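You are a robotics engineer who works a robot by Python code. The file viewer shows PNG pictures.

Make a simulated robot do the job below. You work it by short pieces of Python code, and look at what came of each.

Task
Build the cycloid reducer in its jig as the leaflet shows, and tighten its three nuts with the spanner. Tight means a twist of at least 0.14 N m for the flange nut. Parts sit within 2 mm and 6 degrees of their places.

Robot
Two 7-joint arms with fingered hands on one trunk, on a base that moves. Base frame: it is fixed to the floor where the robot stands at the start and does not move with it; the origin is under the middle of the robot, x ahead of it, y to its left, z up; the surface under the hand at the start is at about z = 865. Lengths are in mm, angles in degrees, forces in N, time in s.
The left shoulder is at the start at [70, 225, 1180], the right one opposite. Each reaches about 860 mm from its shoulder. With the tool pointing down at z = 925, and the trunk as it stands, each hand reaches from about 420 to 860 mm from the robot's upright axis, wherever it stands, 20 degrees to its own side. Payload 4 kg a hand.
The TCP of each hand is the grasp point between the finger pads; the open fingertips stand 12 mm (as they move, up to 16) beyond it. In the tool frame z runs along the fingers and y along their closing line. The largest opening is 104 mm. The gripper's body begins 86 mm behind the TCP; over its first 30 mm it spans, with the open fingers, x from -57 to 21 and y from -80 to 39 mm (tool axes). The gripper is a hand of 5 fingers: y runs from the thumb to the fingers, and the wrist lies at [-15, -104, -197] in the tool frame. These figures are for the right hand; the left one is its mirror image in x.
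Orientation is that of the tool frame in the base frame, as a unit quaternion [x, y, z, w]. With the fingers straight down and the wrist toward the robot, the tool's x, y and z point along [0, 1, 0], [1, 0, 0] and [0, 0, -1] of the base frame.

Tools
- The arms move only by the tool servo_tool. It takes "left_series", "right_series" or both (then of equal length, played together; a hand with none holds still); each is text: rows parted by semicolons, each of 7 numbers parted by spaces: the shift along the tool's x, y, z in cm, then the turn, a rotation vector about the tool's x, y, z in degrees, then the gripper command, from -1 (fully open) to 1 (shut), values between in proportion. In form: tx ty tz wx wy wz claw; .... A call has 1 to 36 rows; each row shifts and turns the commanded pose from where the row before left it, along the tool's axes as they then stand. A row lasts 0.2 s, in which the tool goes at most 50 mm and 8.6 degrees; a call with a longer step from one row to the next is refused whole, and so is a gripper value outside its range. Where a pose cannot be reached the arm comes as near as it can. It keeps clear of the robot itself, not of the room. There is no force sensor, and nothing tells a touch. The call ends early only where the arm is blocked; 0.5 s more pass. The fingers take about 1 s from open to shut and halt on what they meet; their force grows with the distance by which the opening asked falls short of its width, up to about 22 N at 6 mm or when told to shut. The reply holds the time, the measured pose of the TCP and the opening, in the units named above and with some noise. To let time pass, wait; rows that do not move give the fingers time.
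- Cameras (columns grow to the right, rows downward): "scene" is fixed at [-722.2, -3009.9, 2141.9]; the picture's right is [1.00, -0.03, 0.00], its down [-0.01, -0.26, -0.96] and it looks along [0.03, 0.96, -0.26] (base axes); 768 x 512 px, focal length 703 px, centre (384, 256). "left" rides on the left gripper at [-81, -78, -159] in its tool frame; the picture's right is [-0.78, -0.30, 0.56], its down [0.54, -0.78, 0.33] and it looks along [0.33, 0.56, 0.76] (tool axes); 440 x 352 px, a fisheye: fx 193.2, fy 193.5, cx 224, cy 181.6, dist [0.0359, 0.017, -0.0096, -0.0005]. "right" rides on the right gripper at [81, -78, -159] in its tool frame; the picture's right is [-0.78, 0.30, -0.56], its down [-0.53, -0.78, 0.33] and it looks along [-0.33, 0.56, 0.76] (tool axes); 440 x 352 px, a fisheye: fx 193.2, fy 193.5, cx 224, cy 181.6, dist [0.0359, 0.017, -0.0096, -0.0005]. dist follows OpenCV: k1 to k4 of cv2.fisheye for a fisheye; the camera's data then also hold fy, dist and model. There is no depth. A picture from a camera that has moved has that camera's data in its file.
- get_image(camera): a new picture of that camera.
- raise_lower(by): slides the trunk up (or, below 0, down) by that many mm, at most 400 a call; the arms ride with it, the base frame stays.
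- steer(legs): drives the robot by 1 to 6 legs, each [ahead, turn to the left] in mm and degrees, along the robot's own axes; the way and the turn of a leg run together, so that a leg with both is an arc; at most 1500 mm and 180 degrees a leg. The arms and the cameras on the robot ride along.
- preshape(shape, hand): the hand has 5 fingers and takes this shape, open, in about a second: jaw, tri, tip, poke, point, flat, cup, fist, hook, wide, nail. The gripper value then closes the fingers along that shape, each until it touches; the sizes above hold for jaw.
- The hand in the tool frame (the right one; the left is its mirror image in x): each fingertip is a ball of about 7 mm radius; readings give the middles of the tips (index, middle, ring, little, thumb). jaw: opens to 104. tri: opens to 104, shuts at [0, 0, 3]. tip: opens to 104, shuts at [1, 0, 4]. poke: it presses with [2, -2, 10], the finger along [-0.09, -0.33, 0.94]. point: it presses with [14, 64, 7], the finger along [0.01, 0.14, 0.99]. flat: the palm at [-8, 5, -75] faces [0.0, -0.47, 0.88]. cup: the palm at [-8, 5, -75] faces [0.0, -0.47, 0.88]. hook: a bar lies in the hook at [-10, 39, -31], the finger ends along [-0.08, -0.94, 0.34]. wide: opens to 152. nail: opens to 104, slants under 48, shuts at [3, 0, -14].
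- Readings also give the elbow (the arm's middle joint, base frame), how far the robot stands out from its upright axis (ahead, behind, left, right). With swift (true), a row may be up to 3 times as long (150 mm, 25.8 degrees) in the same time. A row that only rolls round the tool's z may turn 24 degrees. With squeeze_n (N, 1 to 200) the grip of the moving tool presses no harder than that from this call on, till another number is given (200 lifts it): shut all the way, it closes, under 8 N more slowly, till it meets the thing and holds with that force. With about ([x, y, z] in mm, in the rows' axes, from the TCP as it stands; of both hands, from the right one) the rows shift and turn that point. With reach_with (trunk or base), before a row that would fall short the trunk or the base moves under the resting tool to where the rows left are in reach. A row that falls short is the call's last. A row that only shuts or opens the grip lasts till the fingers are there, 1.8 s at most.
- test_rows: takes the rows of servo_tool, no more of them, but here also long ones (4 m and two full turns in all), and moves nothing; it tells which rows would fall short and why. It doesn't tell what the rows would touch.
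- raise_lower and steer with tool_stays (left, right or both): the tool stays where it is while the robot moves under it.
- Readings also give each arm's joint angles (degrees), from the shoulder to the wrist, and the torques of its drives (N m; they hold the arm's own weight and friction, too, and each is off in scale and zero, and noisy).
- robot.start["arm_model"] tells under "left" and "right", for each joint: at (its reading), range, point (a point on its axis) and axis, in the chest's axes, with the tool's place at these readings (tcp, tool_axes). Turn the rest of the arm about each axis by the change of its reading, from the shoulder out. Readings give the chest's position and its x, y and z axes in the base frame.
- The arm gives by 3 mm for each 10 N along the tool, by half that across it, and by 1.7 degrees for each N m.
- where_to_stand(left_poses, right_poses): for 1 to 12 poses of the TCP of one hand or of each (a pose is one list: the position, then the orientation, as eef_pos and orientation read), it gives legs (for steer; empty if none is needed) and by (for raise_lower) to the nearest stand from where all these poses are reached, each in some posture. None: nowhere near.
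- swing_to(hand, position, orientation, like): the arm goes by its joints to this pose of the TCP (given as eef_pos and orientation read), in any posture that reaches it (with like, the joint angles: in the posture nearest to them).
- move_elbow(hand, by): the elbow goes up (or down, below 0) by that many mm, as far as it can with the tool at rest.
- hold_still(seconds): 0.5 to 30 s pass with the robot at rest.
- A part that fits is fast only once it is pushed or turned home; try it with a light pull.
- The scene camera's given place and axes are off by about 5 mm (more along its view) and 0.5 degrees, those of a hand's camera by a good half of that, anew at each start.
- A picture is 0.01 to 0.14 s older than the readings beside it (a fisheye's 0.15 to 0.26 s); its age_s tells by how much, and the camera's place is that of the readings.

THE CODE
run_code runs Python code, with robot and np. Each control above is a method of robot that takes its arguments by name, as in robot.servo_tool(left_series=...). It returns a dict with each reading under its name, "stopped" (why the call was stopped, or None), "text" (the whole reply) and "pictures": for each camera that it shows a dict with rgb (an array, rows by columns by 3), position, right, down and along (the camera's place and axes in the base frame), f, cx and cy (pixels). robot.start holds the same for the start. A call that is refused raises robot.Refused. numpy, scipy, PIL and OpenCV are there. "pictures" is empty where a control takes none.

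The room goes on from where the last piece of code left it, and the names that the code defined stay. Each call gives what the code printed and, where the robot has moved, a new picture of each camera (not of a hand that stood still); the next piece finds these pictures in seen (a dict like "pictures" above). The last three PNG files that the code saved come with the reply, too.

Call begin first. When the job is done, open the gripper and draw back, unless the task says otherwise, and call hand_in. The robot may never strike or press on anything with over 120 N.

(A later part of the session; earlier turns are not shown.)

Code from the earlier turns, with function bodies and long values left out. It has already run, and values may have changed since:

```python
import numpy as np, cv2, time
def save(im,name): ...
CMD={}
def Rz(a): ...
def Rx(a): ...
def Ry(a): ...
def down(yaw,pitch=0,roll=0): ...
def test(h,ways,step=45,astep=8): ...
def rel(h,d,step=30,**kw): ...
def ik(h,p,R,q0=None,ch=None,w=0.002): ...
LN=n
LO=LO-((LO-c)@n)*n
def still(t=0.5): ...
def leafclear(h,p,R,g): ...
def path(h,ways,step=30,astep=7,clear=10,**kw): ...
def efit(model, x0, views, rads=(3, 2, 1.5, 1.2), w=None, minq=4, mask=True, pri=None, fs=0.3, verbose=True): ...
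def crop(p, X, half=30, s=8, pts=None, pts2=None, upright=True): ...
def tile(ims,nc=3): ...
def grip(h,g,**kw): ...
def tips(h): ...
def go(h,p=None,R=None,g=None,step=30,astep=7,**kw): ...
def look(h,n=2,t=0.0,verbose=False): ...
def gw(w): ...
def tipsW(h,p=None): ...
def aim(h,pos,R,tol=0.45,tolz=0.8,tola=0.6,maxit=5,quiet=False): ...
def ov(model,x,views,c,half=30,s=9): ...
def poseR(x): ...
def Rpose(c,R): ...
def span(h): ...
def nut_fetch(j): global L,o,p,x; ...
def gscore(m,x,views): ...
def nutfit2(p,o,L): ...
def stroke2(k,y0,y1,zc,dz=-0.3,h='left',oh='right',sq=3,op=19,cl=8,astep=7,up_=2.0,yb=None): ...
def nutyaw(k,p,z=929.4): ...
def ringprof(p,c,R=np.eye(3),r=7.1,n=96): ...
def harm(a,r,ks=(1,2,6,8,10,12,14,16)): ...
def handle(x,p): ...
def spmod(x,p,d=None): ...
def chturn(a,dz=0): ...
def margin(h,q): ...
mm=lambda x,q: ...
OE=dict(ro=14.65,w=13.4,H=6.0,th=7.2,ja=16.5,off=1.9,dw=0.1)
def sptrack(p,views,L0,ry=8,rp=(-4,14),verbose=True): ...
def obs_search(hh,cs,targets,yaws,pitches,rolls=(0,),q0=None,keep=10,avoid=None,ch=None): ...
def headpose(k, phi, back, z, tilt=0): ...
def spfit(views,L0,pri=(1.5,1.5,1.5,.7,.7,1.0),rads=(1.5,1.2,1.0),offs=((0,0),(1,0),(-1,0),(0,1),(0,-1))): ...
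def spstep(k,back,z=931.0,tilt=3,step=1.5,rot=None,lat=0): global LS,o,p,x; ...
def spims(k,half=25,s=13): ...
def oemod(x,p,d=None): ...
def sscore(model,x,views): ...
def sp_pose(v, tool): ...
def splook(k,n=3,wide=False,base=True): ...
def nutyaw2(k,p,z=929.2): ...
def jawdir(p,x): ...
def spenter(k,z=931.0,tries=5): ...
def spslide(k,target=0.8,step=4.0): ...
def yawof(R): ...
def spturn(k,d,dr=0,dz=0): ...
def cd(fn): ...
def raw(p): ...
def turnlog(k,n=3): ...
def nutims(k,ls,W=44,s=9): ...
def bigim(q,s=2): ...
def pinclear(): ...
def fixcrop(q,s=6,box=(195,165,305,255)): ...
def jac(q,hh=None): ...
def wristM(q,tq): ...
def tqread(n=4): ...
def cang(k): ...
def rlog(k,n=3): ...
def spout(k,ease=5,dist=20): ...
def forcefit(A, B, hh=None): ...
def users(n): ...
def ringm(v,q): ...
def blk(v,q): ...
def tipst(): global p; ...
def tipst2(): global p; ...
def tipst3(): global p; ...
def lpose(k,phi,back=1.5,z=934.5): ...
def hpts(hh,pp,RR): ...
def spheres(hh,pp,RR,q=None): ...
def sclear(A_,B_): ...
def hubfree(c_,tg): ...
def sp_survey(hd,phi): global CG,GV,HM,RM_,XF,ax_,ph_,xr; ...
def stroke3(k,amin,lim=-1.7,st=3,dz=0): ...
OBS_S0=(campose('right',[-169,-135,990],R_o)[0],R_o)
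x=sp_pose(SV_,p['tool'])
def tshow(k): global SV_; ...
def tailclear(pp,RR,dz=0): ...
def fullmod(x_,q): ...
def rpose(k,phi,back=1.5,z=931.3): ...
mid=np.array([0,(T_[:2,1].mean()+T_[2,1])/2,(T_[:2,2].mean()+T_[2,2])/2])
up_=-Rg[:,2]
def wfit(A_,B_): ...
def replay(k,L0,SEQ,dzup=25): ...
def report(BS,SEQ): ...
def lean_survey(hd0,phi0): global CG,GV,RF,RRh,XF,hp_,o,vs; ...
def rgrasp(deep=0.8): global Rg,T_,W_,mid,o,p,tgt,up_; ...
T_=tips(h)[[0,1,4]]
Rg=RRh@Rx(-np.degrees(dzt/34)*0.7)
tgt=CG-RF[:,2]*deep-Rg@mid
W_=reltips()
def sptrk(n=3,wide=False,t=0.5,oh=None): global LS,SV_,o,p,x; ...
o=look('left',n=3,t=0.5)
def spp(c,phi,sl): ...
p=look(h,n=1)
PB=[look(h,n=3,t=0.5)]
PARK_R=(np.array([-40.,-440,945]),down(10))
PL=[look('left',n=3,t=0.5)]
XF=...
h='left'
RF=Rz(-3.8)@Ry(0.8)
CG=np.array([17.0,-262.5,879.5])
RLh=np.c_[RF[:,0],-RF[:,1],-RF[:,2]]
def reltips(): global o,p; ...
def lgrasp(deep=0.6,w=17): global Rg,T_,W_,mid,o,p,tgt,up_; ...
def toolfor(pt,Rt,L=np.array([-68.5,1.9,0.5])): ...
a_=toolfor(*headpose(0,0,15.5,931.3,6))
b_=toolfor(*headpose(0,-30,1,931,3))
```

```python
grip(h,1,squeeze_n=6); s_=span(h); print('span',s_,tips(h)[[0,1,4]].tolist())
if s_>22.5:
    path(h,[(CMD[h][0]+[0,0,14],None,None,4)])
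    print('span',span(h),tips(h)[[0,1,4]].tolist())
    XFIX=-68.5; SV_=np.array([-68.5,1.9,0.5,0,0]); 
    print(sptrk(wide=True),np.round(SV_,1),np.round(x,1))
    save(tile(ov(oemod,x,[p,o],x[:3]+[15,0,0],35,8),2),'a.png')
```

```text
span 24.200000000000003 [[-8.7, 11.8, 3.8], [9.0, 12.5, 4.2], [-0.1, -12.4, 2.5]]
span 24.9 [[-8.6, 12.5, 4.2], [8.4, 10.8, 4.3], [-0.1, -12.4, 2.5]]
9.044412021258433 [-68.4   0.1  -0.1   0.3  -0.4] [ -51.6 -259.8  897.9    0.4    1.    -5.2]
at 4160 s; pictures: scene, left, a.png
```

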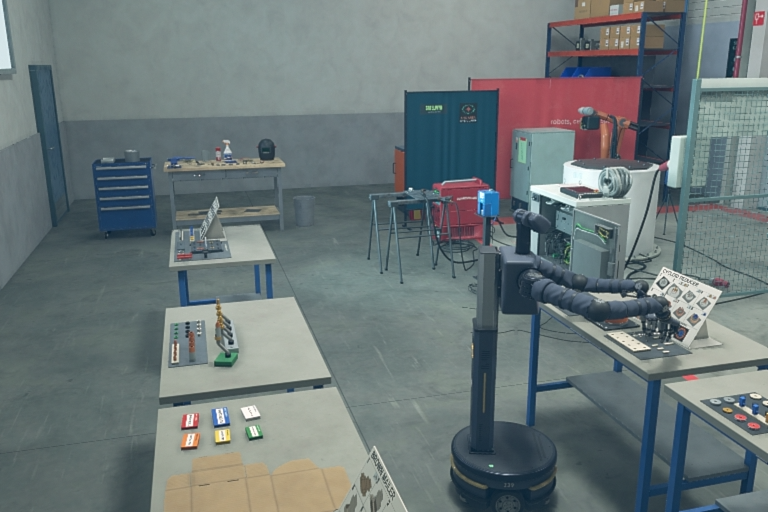

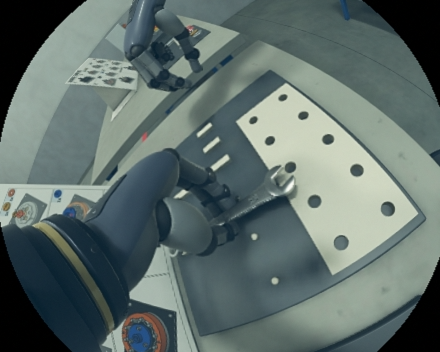

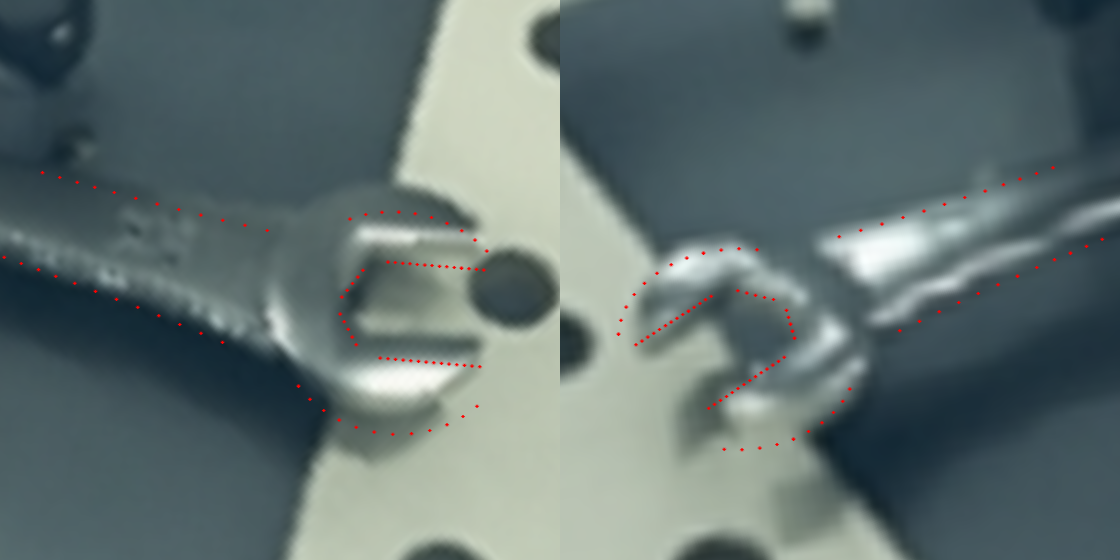

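```python
mm=lambda v,q:oemod(sp_pose(v,p['tool']),q); out=[]
for dx in (-70,-68.5,-67):
  for dy in np.arange(-4,10.1,1.0):
    for dz in np.arange(-6,12.1,1.0):
        v=np.array([dx,dy,dz,0,0]); out.append((sscore(mm,v,[p,o]),sscore(mm,v,[p]),v))
out.sort(key=lambda t:-t[0])
for t_ in out[:8]: print(np.round(t_[0],1),np.round(t_[1],1),t_[2])
out2=sorted(out,key=lambda t:-t[1])
for t_ in out2[:8]: print('L',np.round(t_[0],1),np.round(t_[1],1),t_[2])
x1=sp_pose(out[0][2],p['tool']); x2=sp_pose(out2[0][2],p['tool'])
save(tile(ov(oemod,x1,[p,o],x[:3]+[15,0,0],35,8)+ov(oemod,x2,[p,o],x[:3]+[15,0,0],35,8)+[crop(v,np.array([22,-262.7,890]),100,2.8) for v in (p,o)],2),'a.png')
```

```text
9.1 3.9 [-68.5   0.    0.    0.    0. ]
8.9 3.5 [-67.  -1.   0.   0.   0.]
8.9 3.6 [-67.   0.   0.   0.   0.]
8.9 3.6 [-68.5   0.   -1.    0.    0. ]
8.8 3.3 [-67.   0.  -1.   0.   0.]
8.6 3.2 [-67.  -1.   1.   0.   0.]
8.6 3.1 [-68.5   1.   -2.    0.    0. ]
8.2 3.4 [-68.5  -1.    0.    0.    0. ]
L 5.3 4.1 [-67.   5.  11.   0.   0.]
L 4.8 4.1 [-67.   6.  12.   0.   0.]
L 5.5 4.1 [-67.   5.  10.   0.   0.]
L 6.4 4.1 [-67.   4.   8.   0.   0.]
L 6.3 4.1 [-67.   4.   9.   0.   0.]
L 6.0 4.0 [-67.   3.   7.   0.   0.]
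L 6.4 4.0 [-67.   3.   6.   0.   0.]
L 6.1 3.9 [-68.5   2.    4.    0.    0. ]
at 4160 s; pictures: a.png
```

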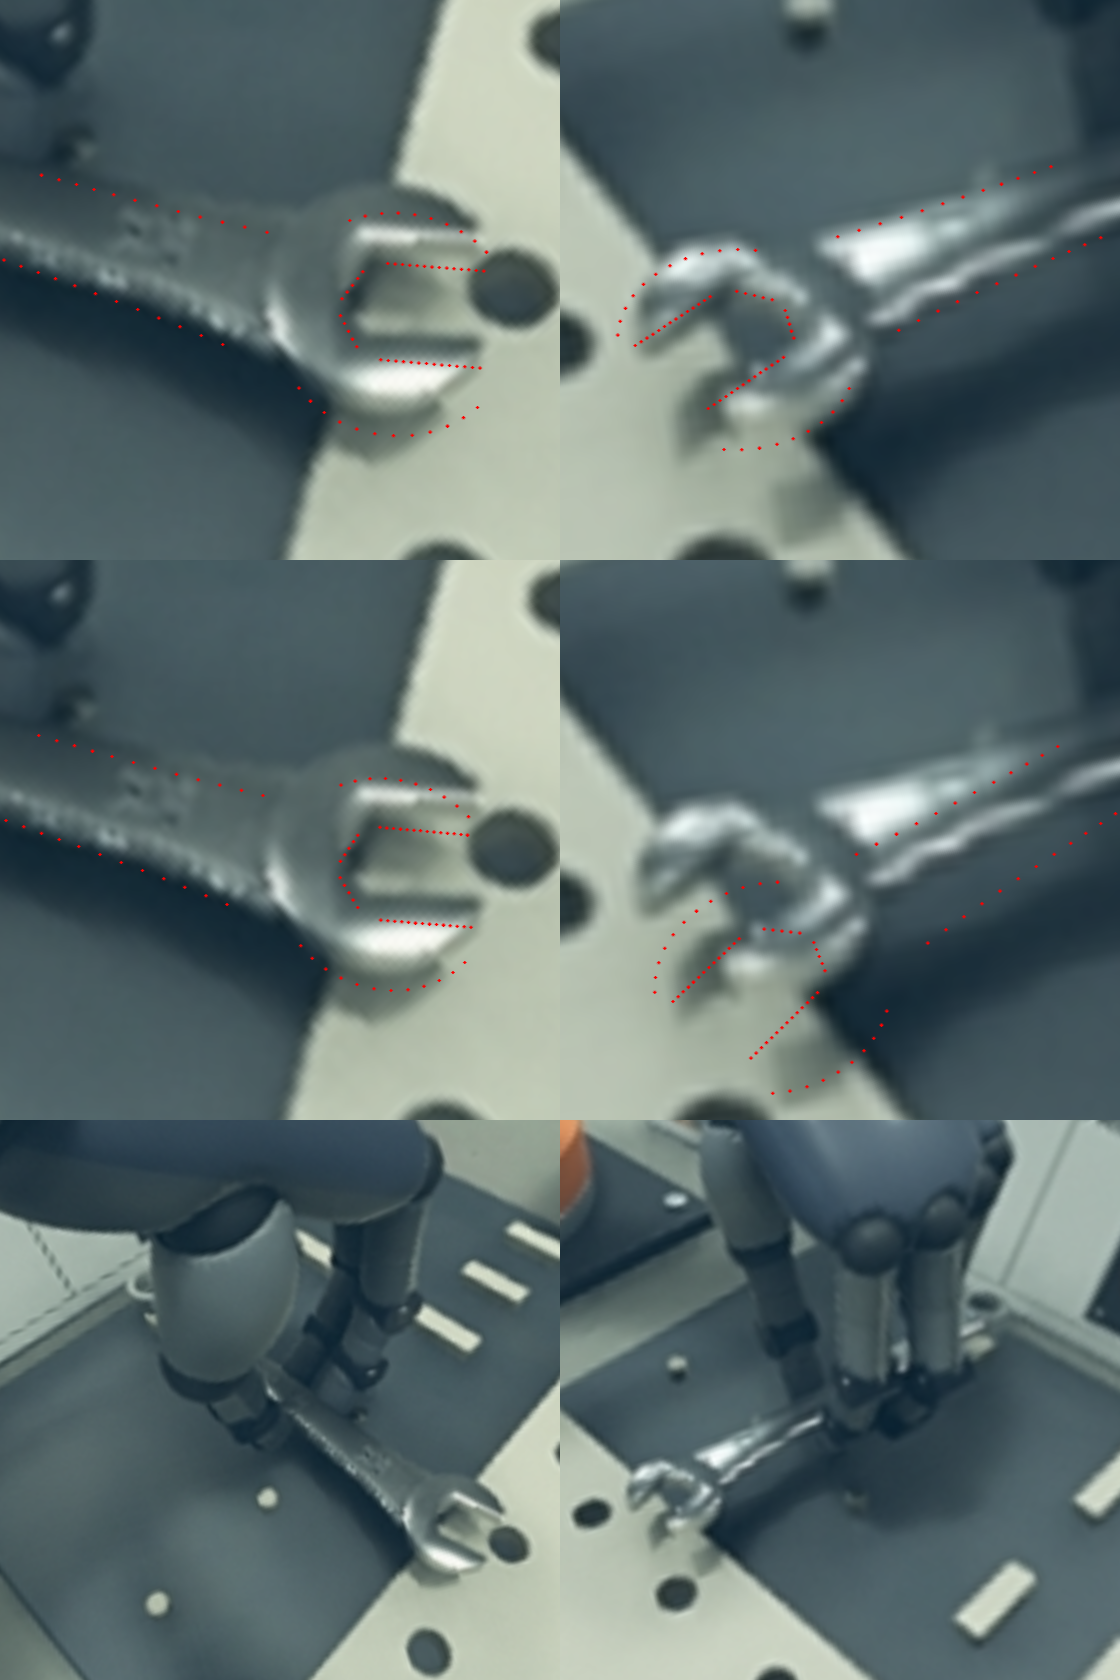

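```python
PHI=0.5
a_=toolfor(*headpose(0,PHI,17,931.3+17,6),L=np.array([-68.5,1.5,-1.0]))
ways=[(CMD[h][0]+[0,0,72],None,None,14),(np.array([45,-120,970.]),None,None,16),(a_[0]+[0,0,10],a_[1],None,14),(a_[0],a_[1],None,5)]
print([round(tailclear(w[0],w[1] if w[1] is not None else CMD[h][1])) for w in ways])
path(h,ways,astep=3); print('span',span(h),tips(h)[[0,1,4]].tolist())
grip('right',1)
path('right',[(OBS_S0[0]+[0,-40,40],OBS_S0[1]),OBS_S0],step=30,astep=7)
SV_=np.array([-68.5,1.5,-1.5,0,0]); splook(0,wide=True); print(tips(h)[[0,1,4]].tolist())
save(tile(ov(oemod,x,[p,o],x[:3]+[8,0,0],30,10),2),'a.png')
```

```text
[69, 46, 18, 13]
span 22.7 [[-8.9, 10.2, 4.1], [8.1, 11.5, 3.2], [0.0, -12.5, 3.4]]
back 14.4 lat 6.10 z 943.2 tilt [ 0.7 -9. ] phi 5.5 v [-68.5   7.    3.7  -0.1   0.2] s 4.8 span 22.7
[[-8.7, 10.2, 3.8], [9.1, 11.0, 3.5], [-0.6, -12.5, 3.2]]
at 4170 s; pictures: scene, right, left, a.png
```

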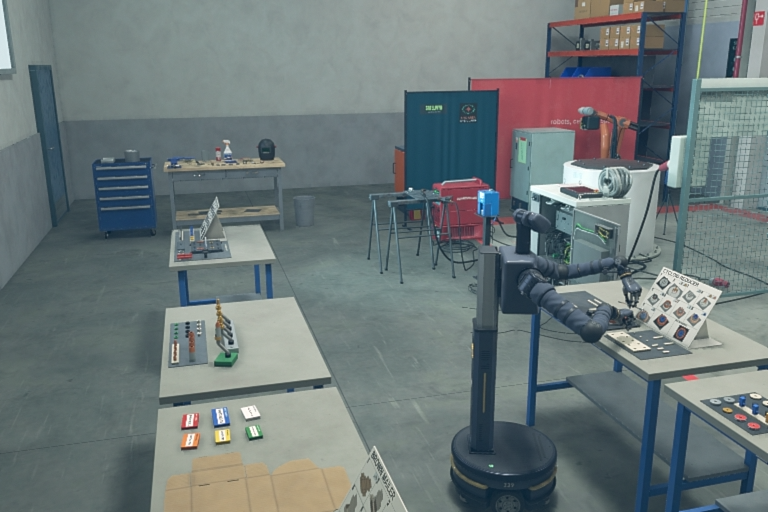

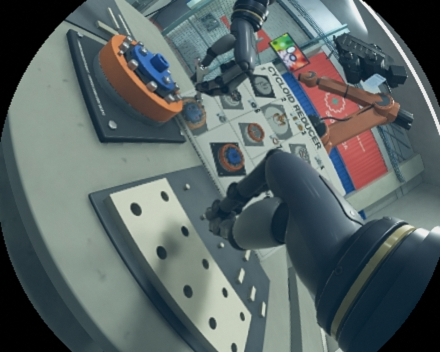

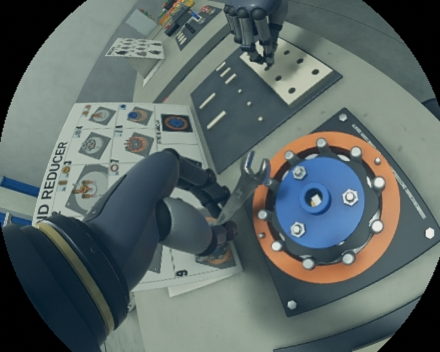

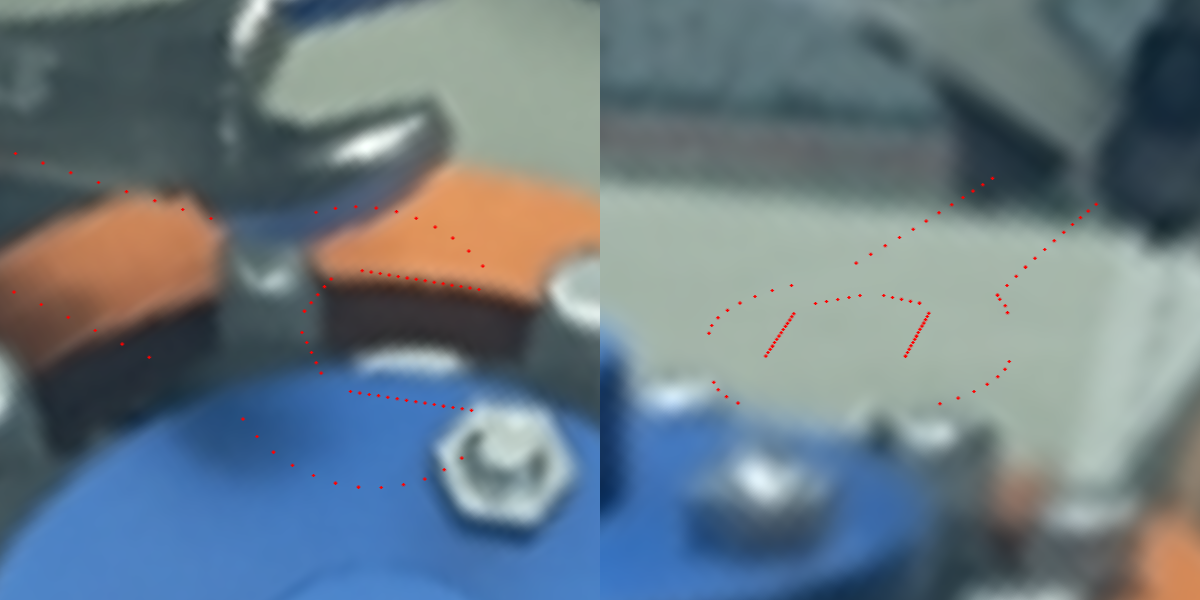

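```python
c_=p['tool'][0]
save(tile([crop(v,c_,110,3.6) for v in (p,o)],2),'a.png')
print(np.round(c_,1))
```

```text
[ 78.9 -33.2 954.1]
at 4170 s; pictures: a.png
```

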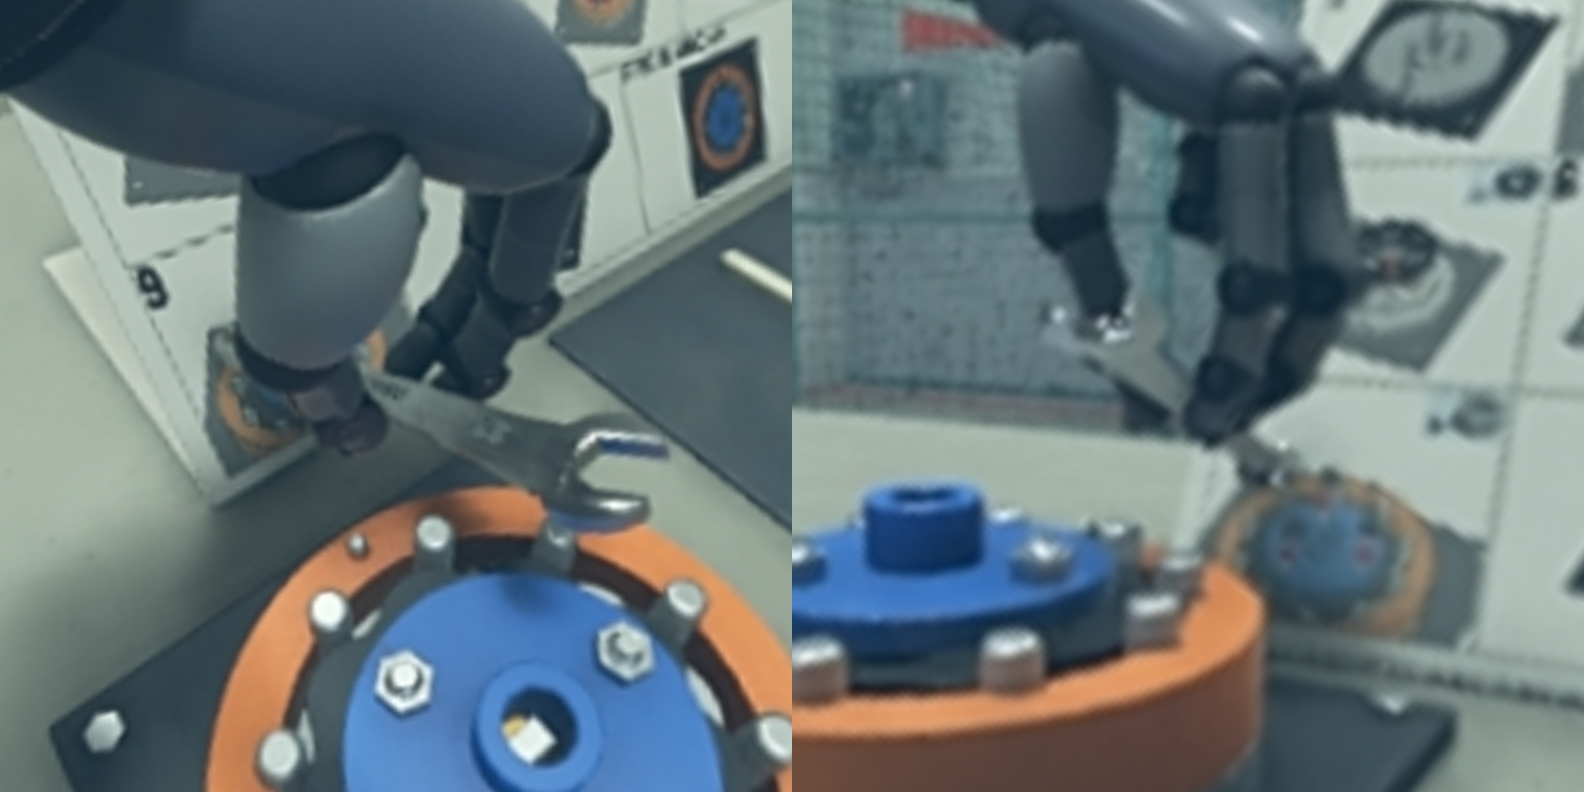

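```python
a_t,R_t=p['tool']; G0=np.array([0,-0.8,3.4])
out=[]
for pit in np.arange(8,34,2.):
  for yw in np.arange(-12,13,2.):
    for ro in (-30,-15,0,15,30):
        Rs=R_t@np.diag([1.,-1,-1])@Rz(yw)@Ry(pit)@Rx(ro); hd=a_t+R_t@G0-Rs@[68.5,1.9,-3]
        xx=Rpose(hd,Rs); out.append((sscore(fullmod,xx,[p,o]),pit,yw,ro,xx))
out.sort(key=lambda t:-t[0])
for t_ in out[:6]: print(np.round(t_[:4],1))
best=None
for t_ in out[:6]:
    xx=efit(fullmod,t_[4],[p,o],rads=(2.5,1.5,1.0),mask=False,pri=(3,3,3,6,3,3),minq=3,verbose=False); s_=sscore(fullmod,xx,[p,o])
    if best is None or s_>best[0]: best=(s_,xx)
xx=best[1]; Rs=poseR(xx); print(best[0],np.round(xx,1),'CG in tool',np.round(R_t.T@(xx[:3]+Rs@[68.5,1.9,-3]-a_t),1),'ring',np.round(xx[:3]+Rs@[150,1.9,-3],1)); print(np.round(R_t.T@Rs,2))
save(tile(ov(fullmod,xx,[p,o],xx[:3]+Rs@[15,0,0],40,7)+ov(fullmod,xx,[p,o],xx[:3]+Rs@[110,0,0],60,4.67),2),'a.png')
```

```text
[ 6.2 32.  12.  30. ]
[  6.1  26.   12.  -15. ]
[  6.1  32.    4.  -30. ]
[  6.1  26.   12.  -30. ]
[  6.  16.   2. -15.]
[ 5.9 30.  12.  30. ]
6.891552216716004 [ 18.1 -49.2 982.5  25.4  28.7   5.9] CG in tool [-1.8 -0.6  1.7] ring [149.5 -16.4 917.9]
[[ 0.84  0.07  0.54]
 [-0.19 -0.89  0.42]
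 [ 0.51 -0.45 -0.73]]
at 4170 s; pictures: a.png
```

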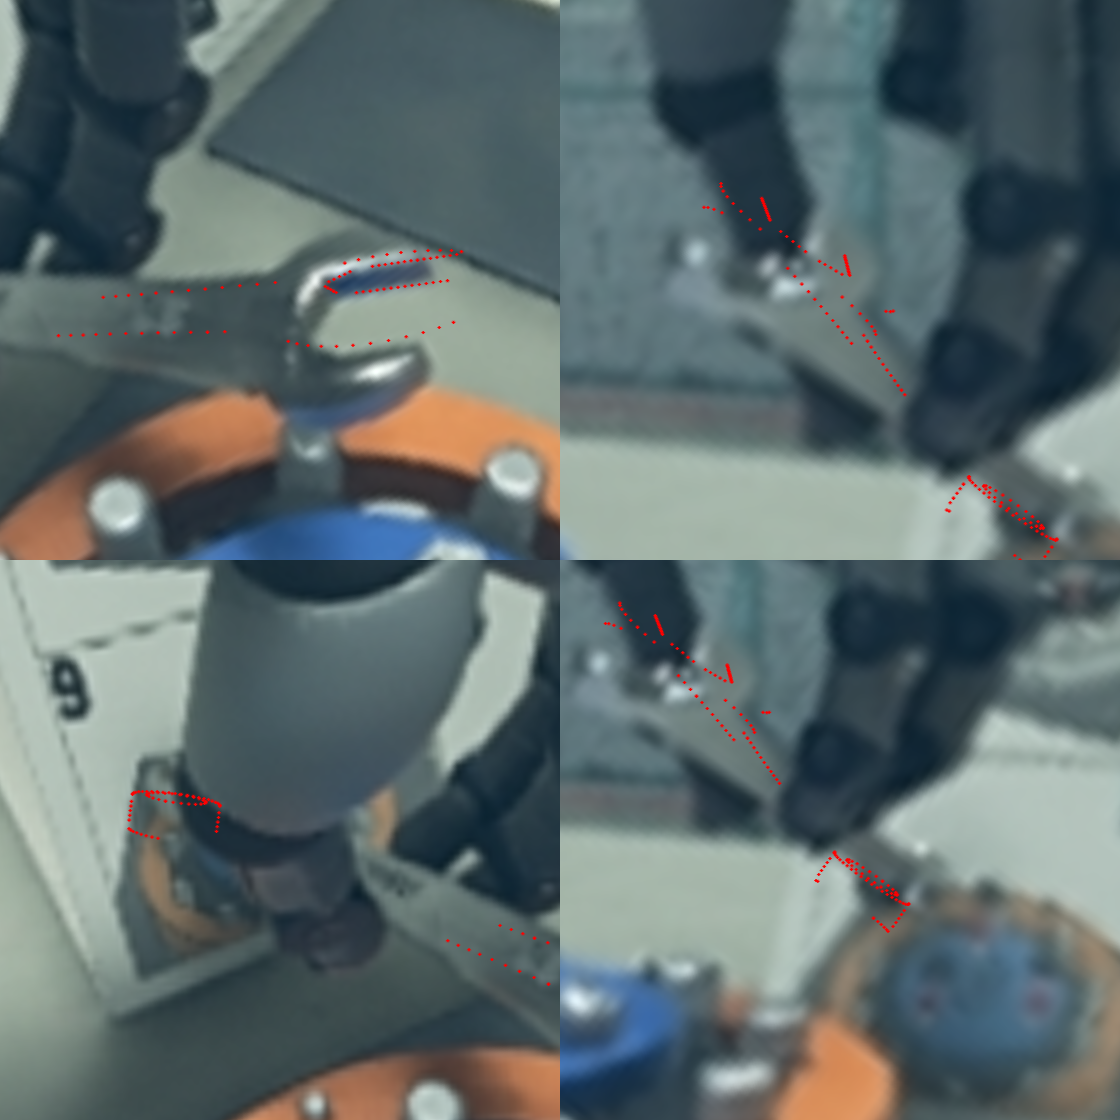

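```python
ims=[]
for pit,yw,ro in ((24,4,0),(27,4,0),(24,7,10)):
    Rs=R_t@np.diag([1.,-1,-1])@Rz(yw)@Ry(pit)@Rx(ro); hd=a_t+R_t@G0-Rs@[68.5,1.9,-3]; x1=Rpose(hd,Rs)
    ims+=ov(fullmod,x1,[p,o],a_t+[-45,-5,10],45,6)+ov(fullmod,x1,[o],a_t+[40,0,-10],45,6)
save(tile(ims,3),'a.png')
```

```text
at 4170 s; pictures: a.png
```

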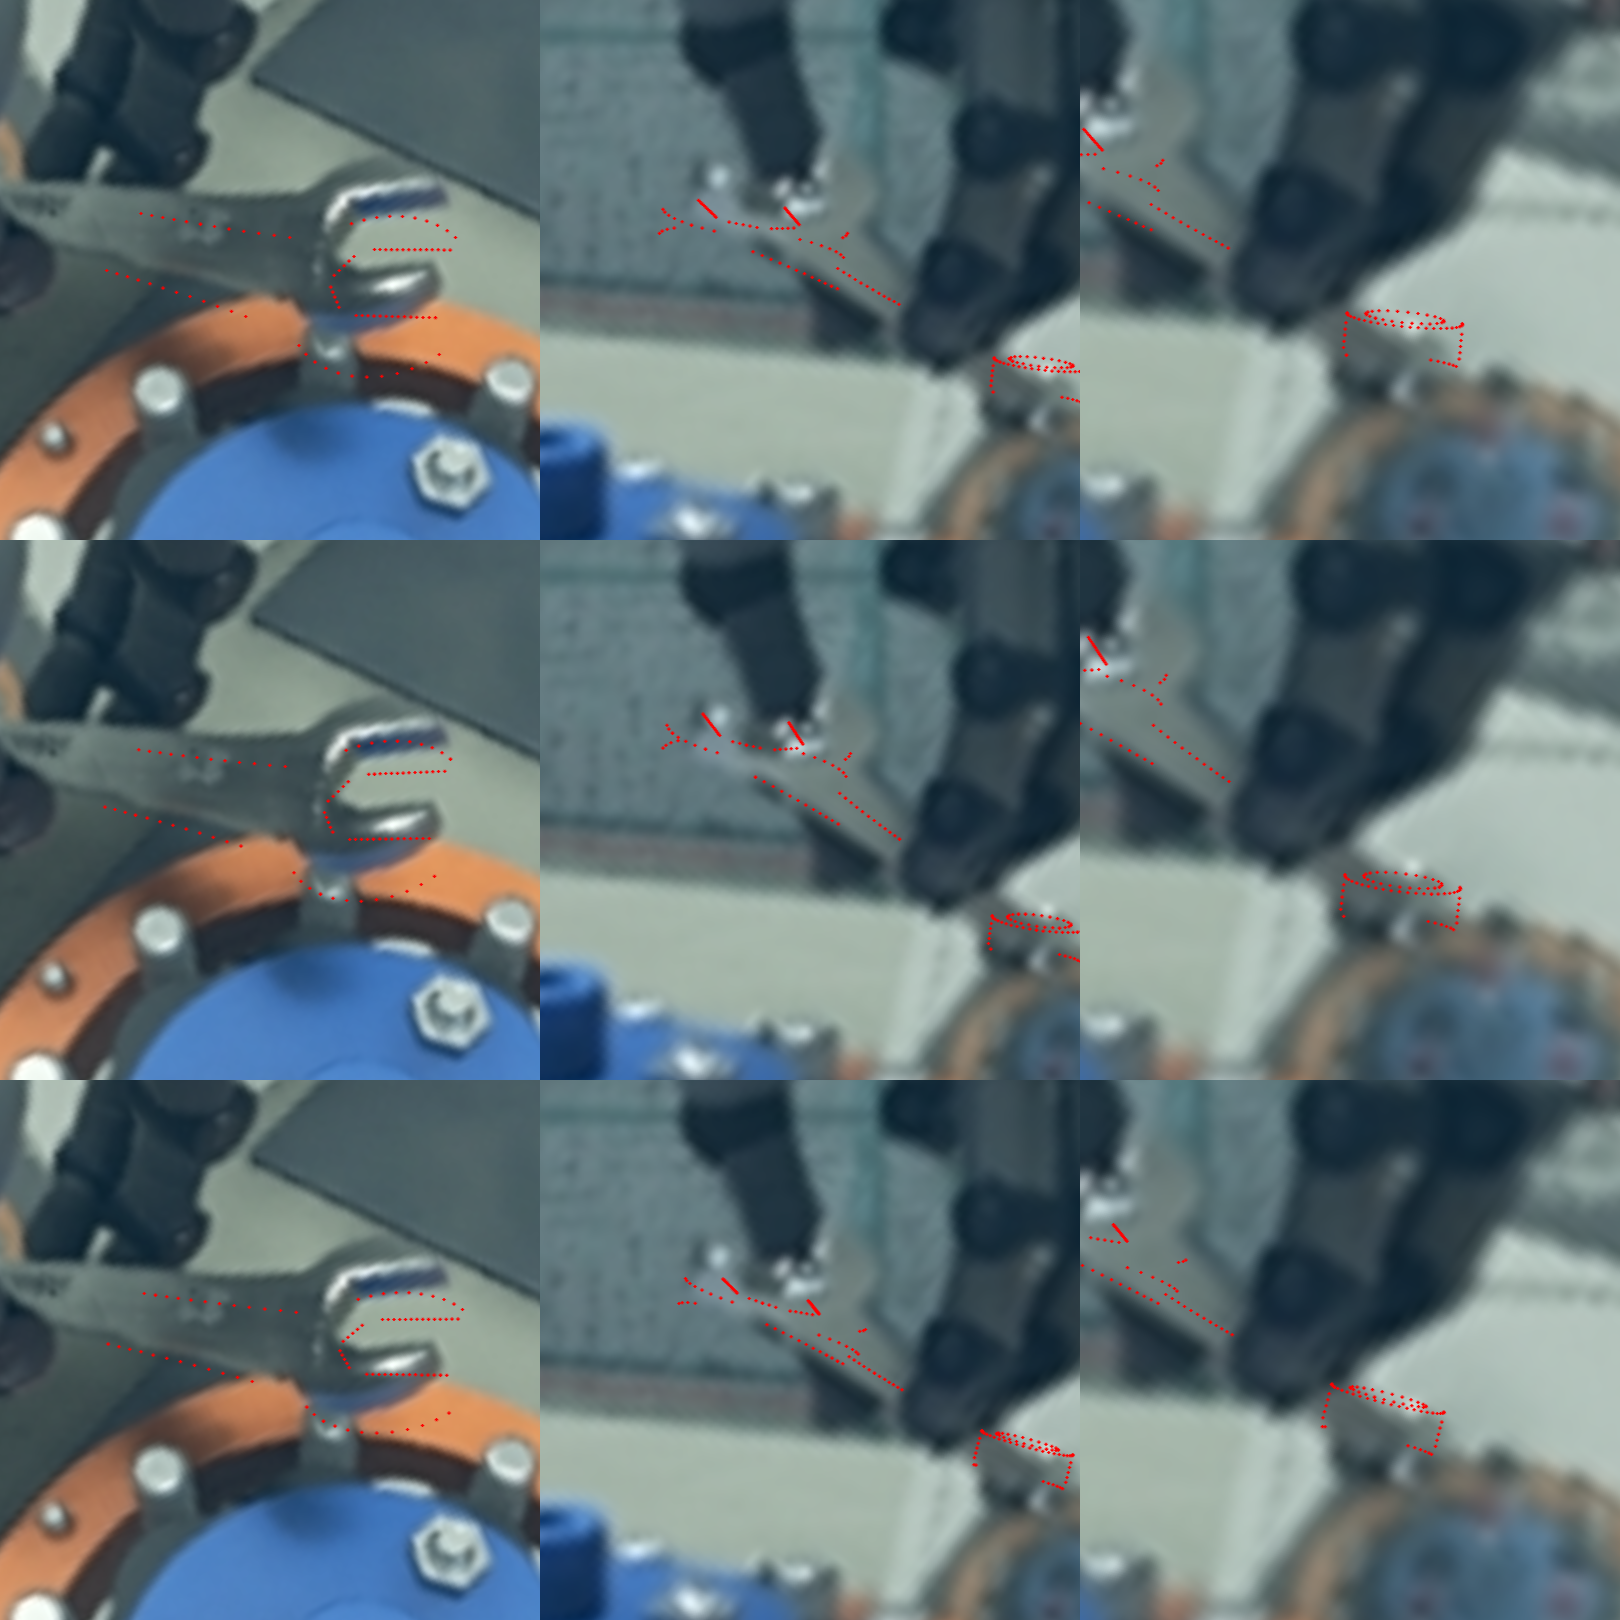

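```python
Rrel_=np.diag([1.,-1,-1])@Rz(6)@Ry(27)   # spanner axes in the tool
def lp(c,phi,sl):
    R_=Rz(phi)@Ry(sl)@Rrel_.T; return (np.array(c,float)-R_@G0,R_)
PARK2=(np.array([-120.,-500,990]),down(0))
W=[lp([70,-80,958],8,14),lp([62,-170,935],45,6),lp([66,-270,905],80,2),lp([69.5,-312.5,895],90,2),lp([69.5,-312.5,879],90,2)]
print(test('right',[(CMD['right'][0]+[0,-30,40],CMD['right'][1]),PARK2])[:60])
print(test('left',W)[:400])
for w in W: print(np.round(w[0]),round(yawof(w[1])),'hands',round(sclear(spheres('left',*w),spheres('right',*PARK2))),'leaf',round(leafclear('left',*w,1)))
print(np.round(W[-1][1],2))
```

```text
every row is in reach
right fingertips at the last pose, as 
left hand would fall short: row 13, 14 (row 13: the arm is stretched; short by 20.0 mm and 5.0 degrees; no clear posture reaches the last pose from here; it does with the base 200.0 mm ahead and 0.0 to the left and the trunk moved by -150.0; with reach_with the robot looks for a place from which the rows are in reach)
left fingertips at the last pose, as now bent (base frame): [[672.0, 34.0, 874.0
[ 69. -81. 961.] -88 hands 369 leaf 60
[  62. -171.  938.] -51 hands 198 leaf 61
[  67. -272.  908.] -15 hands 71 leaf 61
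[  70. -314.  898.] -5 hands 50 leaf 50
[  70. -314.  882.] -5 hands 53 leaf 42
[[ 0.1   0.99  0.  ]
 [ 0.9  -0.09  0.42]
 [ 0.42 -0.04 -0.91]]
at 4173 s; pictures: scene
```

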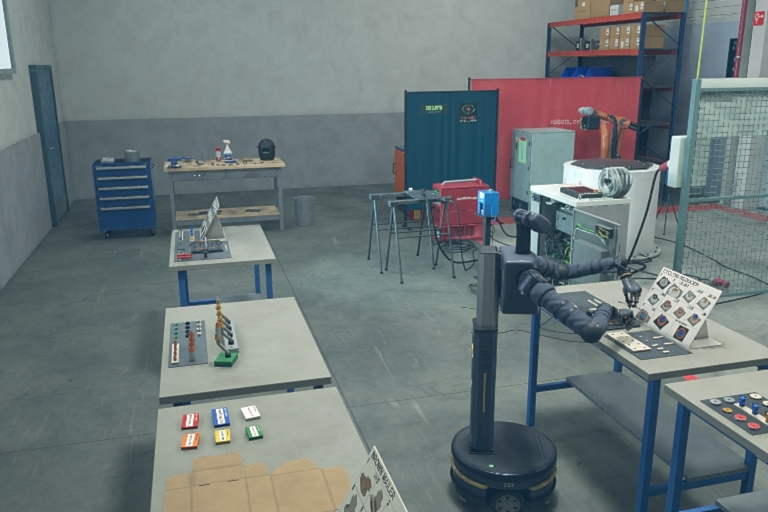

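```python
for yc in (-312.5,-303):
  for sl in (2,7,12,17,22):
    for ro in (0,-8):
        w=lp([68,yc,880],90,sl); Rw=Rz(90)@Ry(sl)@Rx(ro)@Rrel_.T
        qq,e=ik('left',w[0],Rw); print(yc,sl,ro,np.round(e,2),np.round(qq))
```

```text
-312.5 2 0 44.23 [ 78. -23. -90.  22.  40. -79.  56.]
-312.5 2 -8 37.45 [ 76. -23. -90.  25.  30. -80.  62.]
-312.5 7 0 32.05 [ 79. -23. -90.  20.  42. -76.  58.]
-312.5 7 -8 25.8 [ 77. -23. -90.  24.  32. -77.  65.]
-312.5 12 0 19.92 [ 79. -23. -90.  19.  44. -72.  59.]
-312.5 12 -8 14.12 [ 77. -23. -90.  23.  34. -74.  67.]
-312.5 17 0 7.89 [ 79. -23. -90.  18.  46. -69.  60.]
-312.5 17 -8 2.46 [ 77. -23. -90.  22.  36. -71.  69.]
-312.5 22 0 0.03 [ 78. -19. -85.  24.  43. -68.  63.]
-312.5 22 -8 0.02 [ 76. -17. -86.  32.  32. -72.  74.]
-303 2 0 37.65 [ 78. -23. -90.  21.  40. -79.  56.]
-303 2 -8 30.68 [ 76. -23. -90.  24.  30. -80.  62.]
-303 7 0 25.53 [ 79. -23. -90.  20.  42. -76.  57.]
-303 7 -8 19.06 [ 77. -23. -90.  23.  32. -77.  64.]
-303 12 0 13.46 [ 79. -23. -90.  18.  44. -72.  58.]
-303 12 -8 7.41 [ 77. -23. -90.  22.  34. -74.  66.]
-303 17 0 1.52 [ 79. -23. -90.  17.  47. -69.  59.]
-303 17 -8 0.03 [ 76. -20. -86.  27.  32. -74.  70.]
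-303 22 0 0.01 [ 78. -15. -86.  31.  42. -71.  66.]
-303 22 -8 0.01 [ 76. -14. -86.  37.  32. -74.  75.]
at 4173 s; pictures: none, as the robot has not moved
```

```python
W=[lp([62,-70,958],-2,18),lp([40,-150,940],-4,8),lp([18,-245,905],-4.4,1),lp([17.5,-261.3,893],-4.4,1)]
ok=[ik('left',*w)[1] for w in W+[lp([17.5,-261.3,880],-4.4,1)]]; cl=[round(sclear(spheres('left',*w),spheres('right',*PARK_R))) for w in W]
print(np.round(ok,2),cl)
if max(ok)<0.5 and min(cl)>30:
    path('right',[(CMD['right'][0]+[-10,-60,35],None),PARK_R],step=40,astep=8)
    print('span',span(h),tips(h)[[0,1,4]].tolist())
    path(h,[(*w,None,s_) for w,s_ in zip(W,(12,16,16,8))],astep=4)
    print('span',span(h),tips(h)[[0,1,4]].tolist())
    p=look(h,n=2,t=0.5); o=look('right',n=2)
    a_t,R_t=p['tool']; Rs=R_t@Rrel_; x1=Rpose(a_t+R_t@G0-Rs@[68.5,1.9,-3],Rs)
    save(tile(ov(fullmod,x1,[p,o],a_t,110,3.6),2),'a.png')
```

```text
[0. 0. 0. 0. 0.] [294, 215, 125, 109]
span 21.8 [[-8.3, 10.0, 2.8], [9.1, 11.5, 4.2], [-0.7, -11.8, 2.9]]
span 21.4 [[-8.6, 9.6, 4.0], [7.4, 11.8, 4.5], [-0.7, -11.8, 2.9]]
at 4183 s; pictures: scene, right, left, a.png
```

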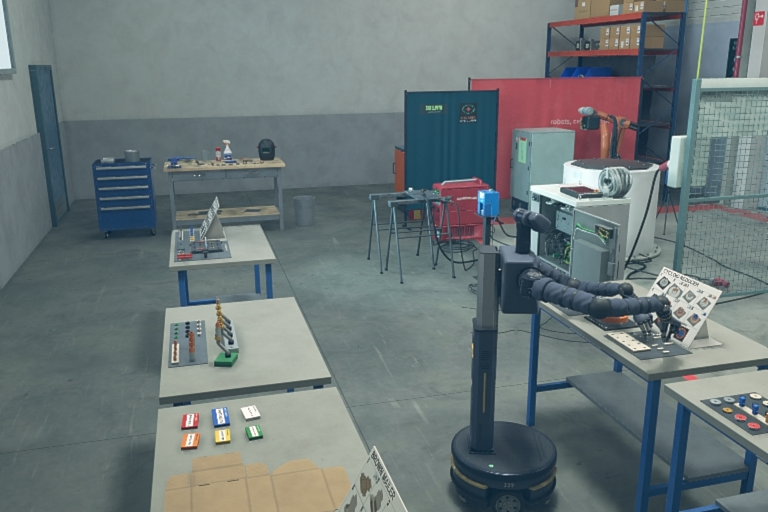

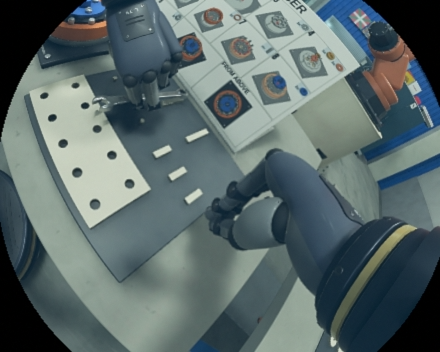

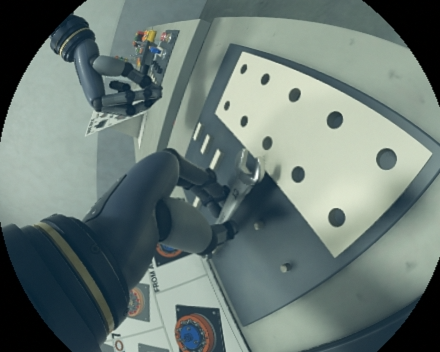

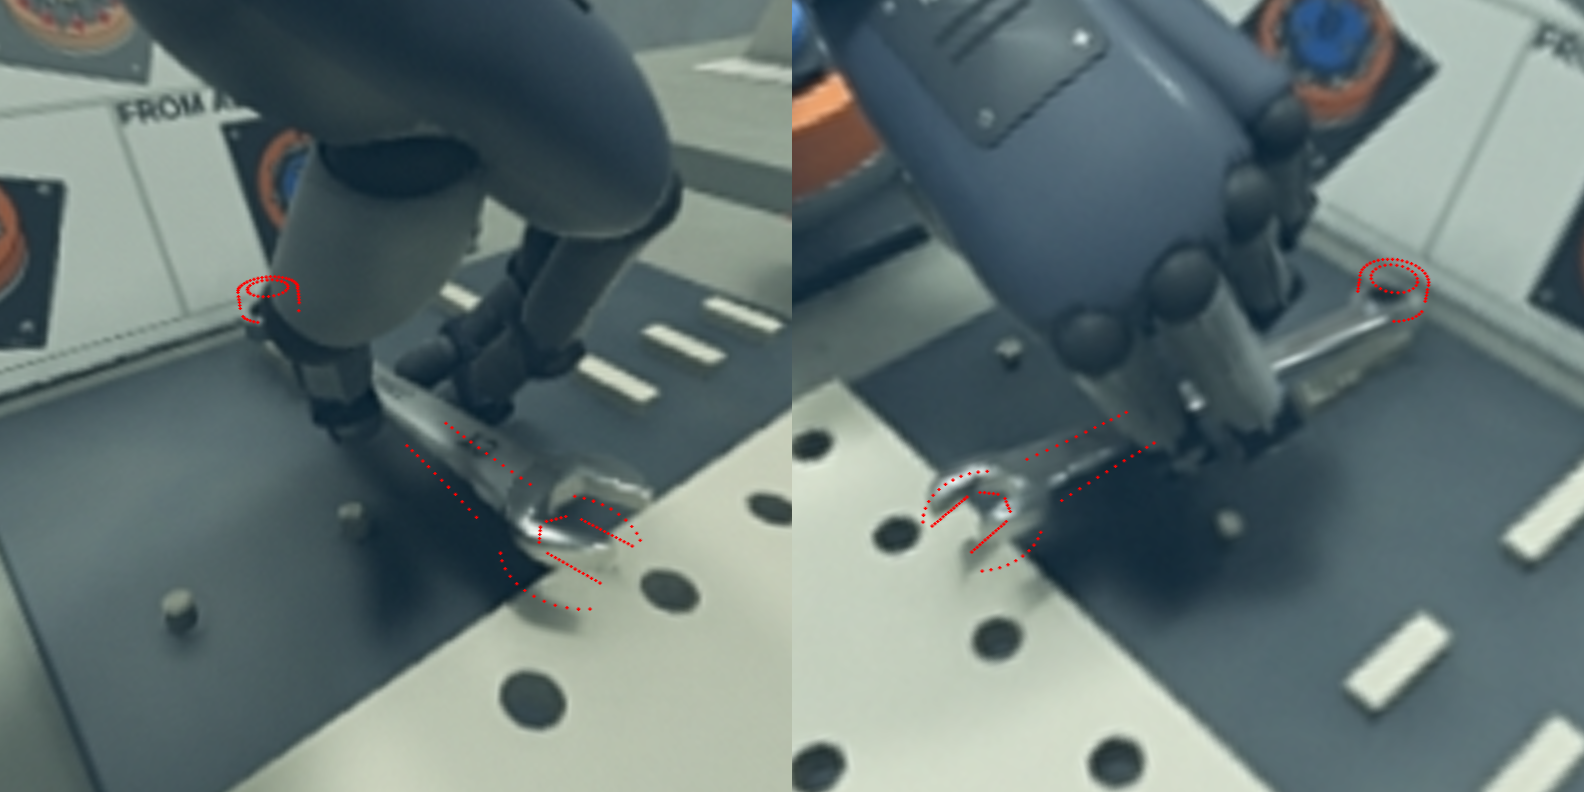

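```python
out=[]
for pit in np.arange(29,39,1.):
  for yw in np.arange(3,14,1.):
    for ro in (-20,-10,0,10):
        Rs=R_t@np.diag([1.,-1,-1])@Rz(yw)@Ry(pit)@Rx(ro); hd=a_t+R_t@G0-Rs@[68.5,1.9,-3]
        xx=Rpose(hd,Rs); out.append((sscore(fullmod,xx,[p,o]),pit,yw,ro,xx))
out.sort(key=lambda t:-t[0])
for t_ in out[:4]: print(np.round(t_[:4],1))
best=None
for t_ in out[:8]:
    xx=efit(fullmod,t_[4],[p,o],rads=(2.0,1.5,1.0),mask=False,pri=(3,3,3,4,3,3),minq=3,verbose=False); s_=sscore(fullmod,xx,[p,o])
    if best is None or s_>best[0]: best=(s_,xx)
xx=best[1]; Rs=poseR(xx); print(best[0],np.round(xx,1),'CG in tool',np.round(R_t.T@(xx[:3]+Rs@[68.5,1.9,-3]-a_t),1),'ring',np.round(xx[:3]+Rs@[150,1.9,-3],1),'slope',np.degrees(np.arcsin(-Rs[2,0])),'roll',np.degrees(np.arcsin(Rs[2,1])))
save(tile(ov(fullmod,xx,[p,o],xx[:3]+Rs@[15,0,0],40,7)+ov(fullmod,xx,[p,o],xx[:3]+Rs@[130,0,0],40,7),2),'a.png')
```

```text
[  7.6  33.    7.  -10. ]
[ 7.4 33.   7.   0. ]
[  7.3  33.    6.  -10. ]
[  7.2  34.    8.  -10. ]
8.001802540745933 [ -50.8 -258.1  905.2  -14.8    8.    -2.3] CG in tool [ 0.9 -0.1  3.1] ring [  97.4 -265.5  882.8] slope 7.311227861871842 roll -15.112500668171734
at 4183 s; pictures: a.png
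```

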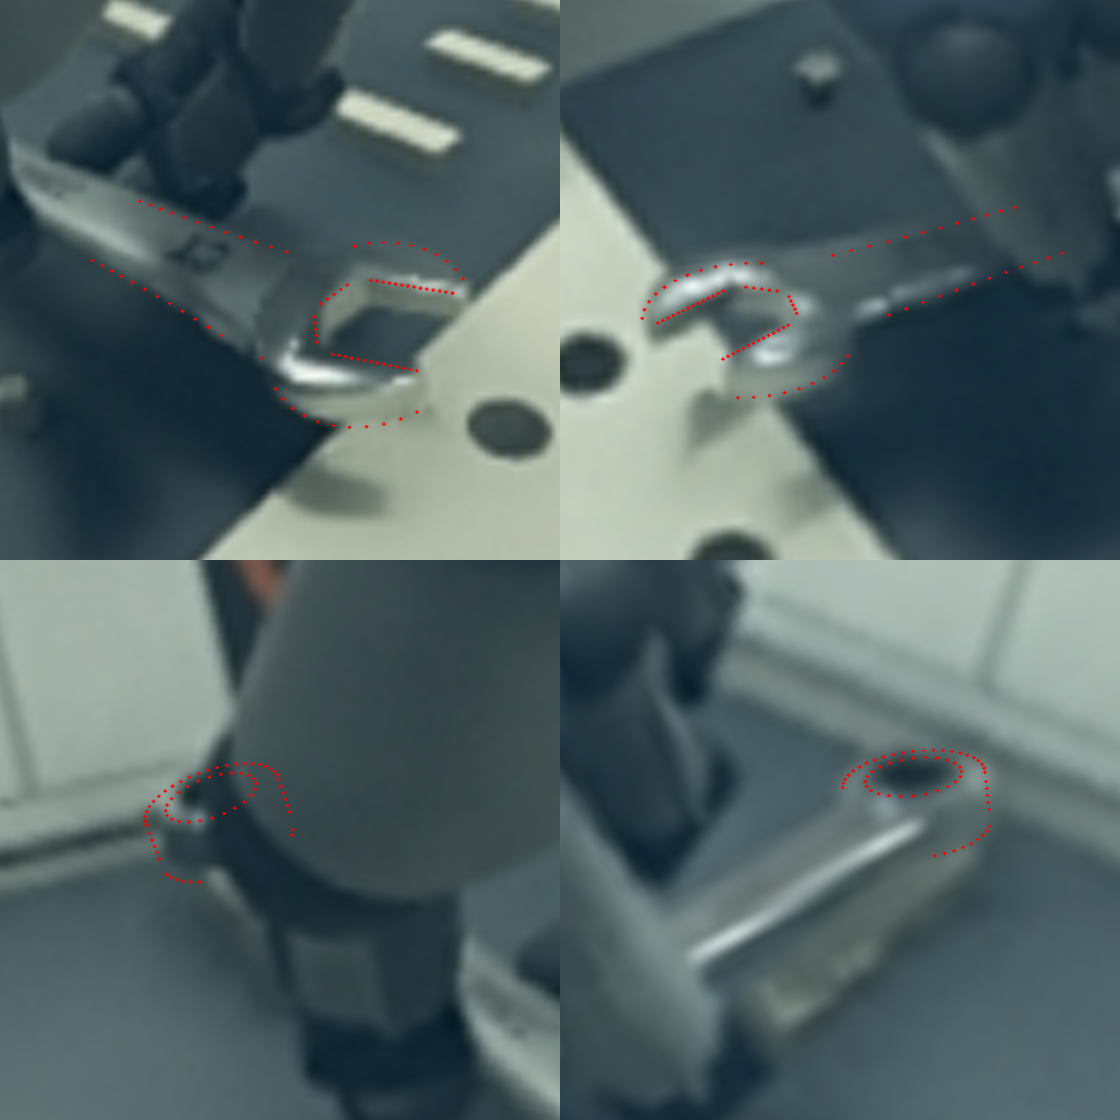

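```python
cgw=xx[:3]+Rs@[68.5,1.9,-3]; Lc=R_t.T@(cgw-a_t); Rr_=R_t.T@Rs; phi_=np.degrees(np.arctan2(Rs[1,0],Rs[0,0])); print(np.round(cgw,1),phi_)
def lq(c,phi,sl,ro):
    R_=Rz(phi)@Ry(sl)@Rx(ro)@Rr_.T; return (np.array(c,float)-R_@Lc,R_)
W=[lq([17.5,-261.5,887],-4,2.5,-9),lq([17.5,-261.5,881],-4,2,-8)]
print([round(ik('left',*w)[1],2) for w in W])
CMD[h]=p['tool']
path(h,[(*W[0],None,3),(*W[1],None,2)],astep=2)
print('span',span(h),tips(h)[[0,1,4]].tolist())
grip(h,gw(17)); still(0.5); print(span(h))
o=look('right',n=2); p=look(h,n=2)
im0=[crop(v,np.array([22,-262.7,879]),100,3.5) for v in (p,o)]
save(tile(im0,2),'a.png')
```

```text
[  16.7 -260.9  893.2] -3.2599854528873564
[0.0, 0.0]
span 21.4 [[-8.6, 9.6, 4.0], [7.4, 11.8, 4.5], [-0.7, -11.8, 2.9]]
30.5
at 4190 s; pictures: scene, left, a.png
```

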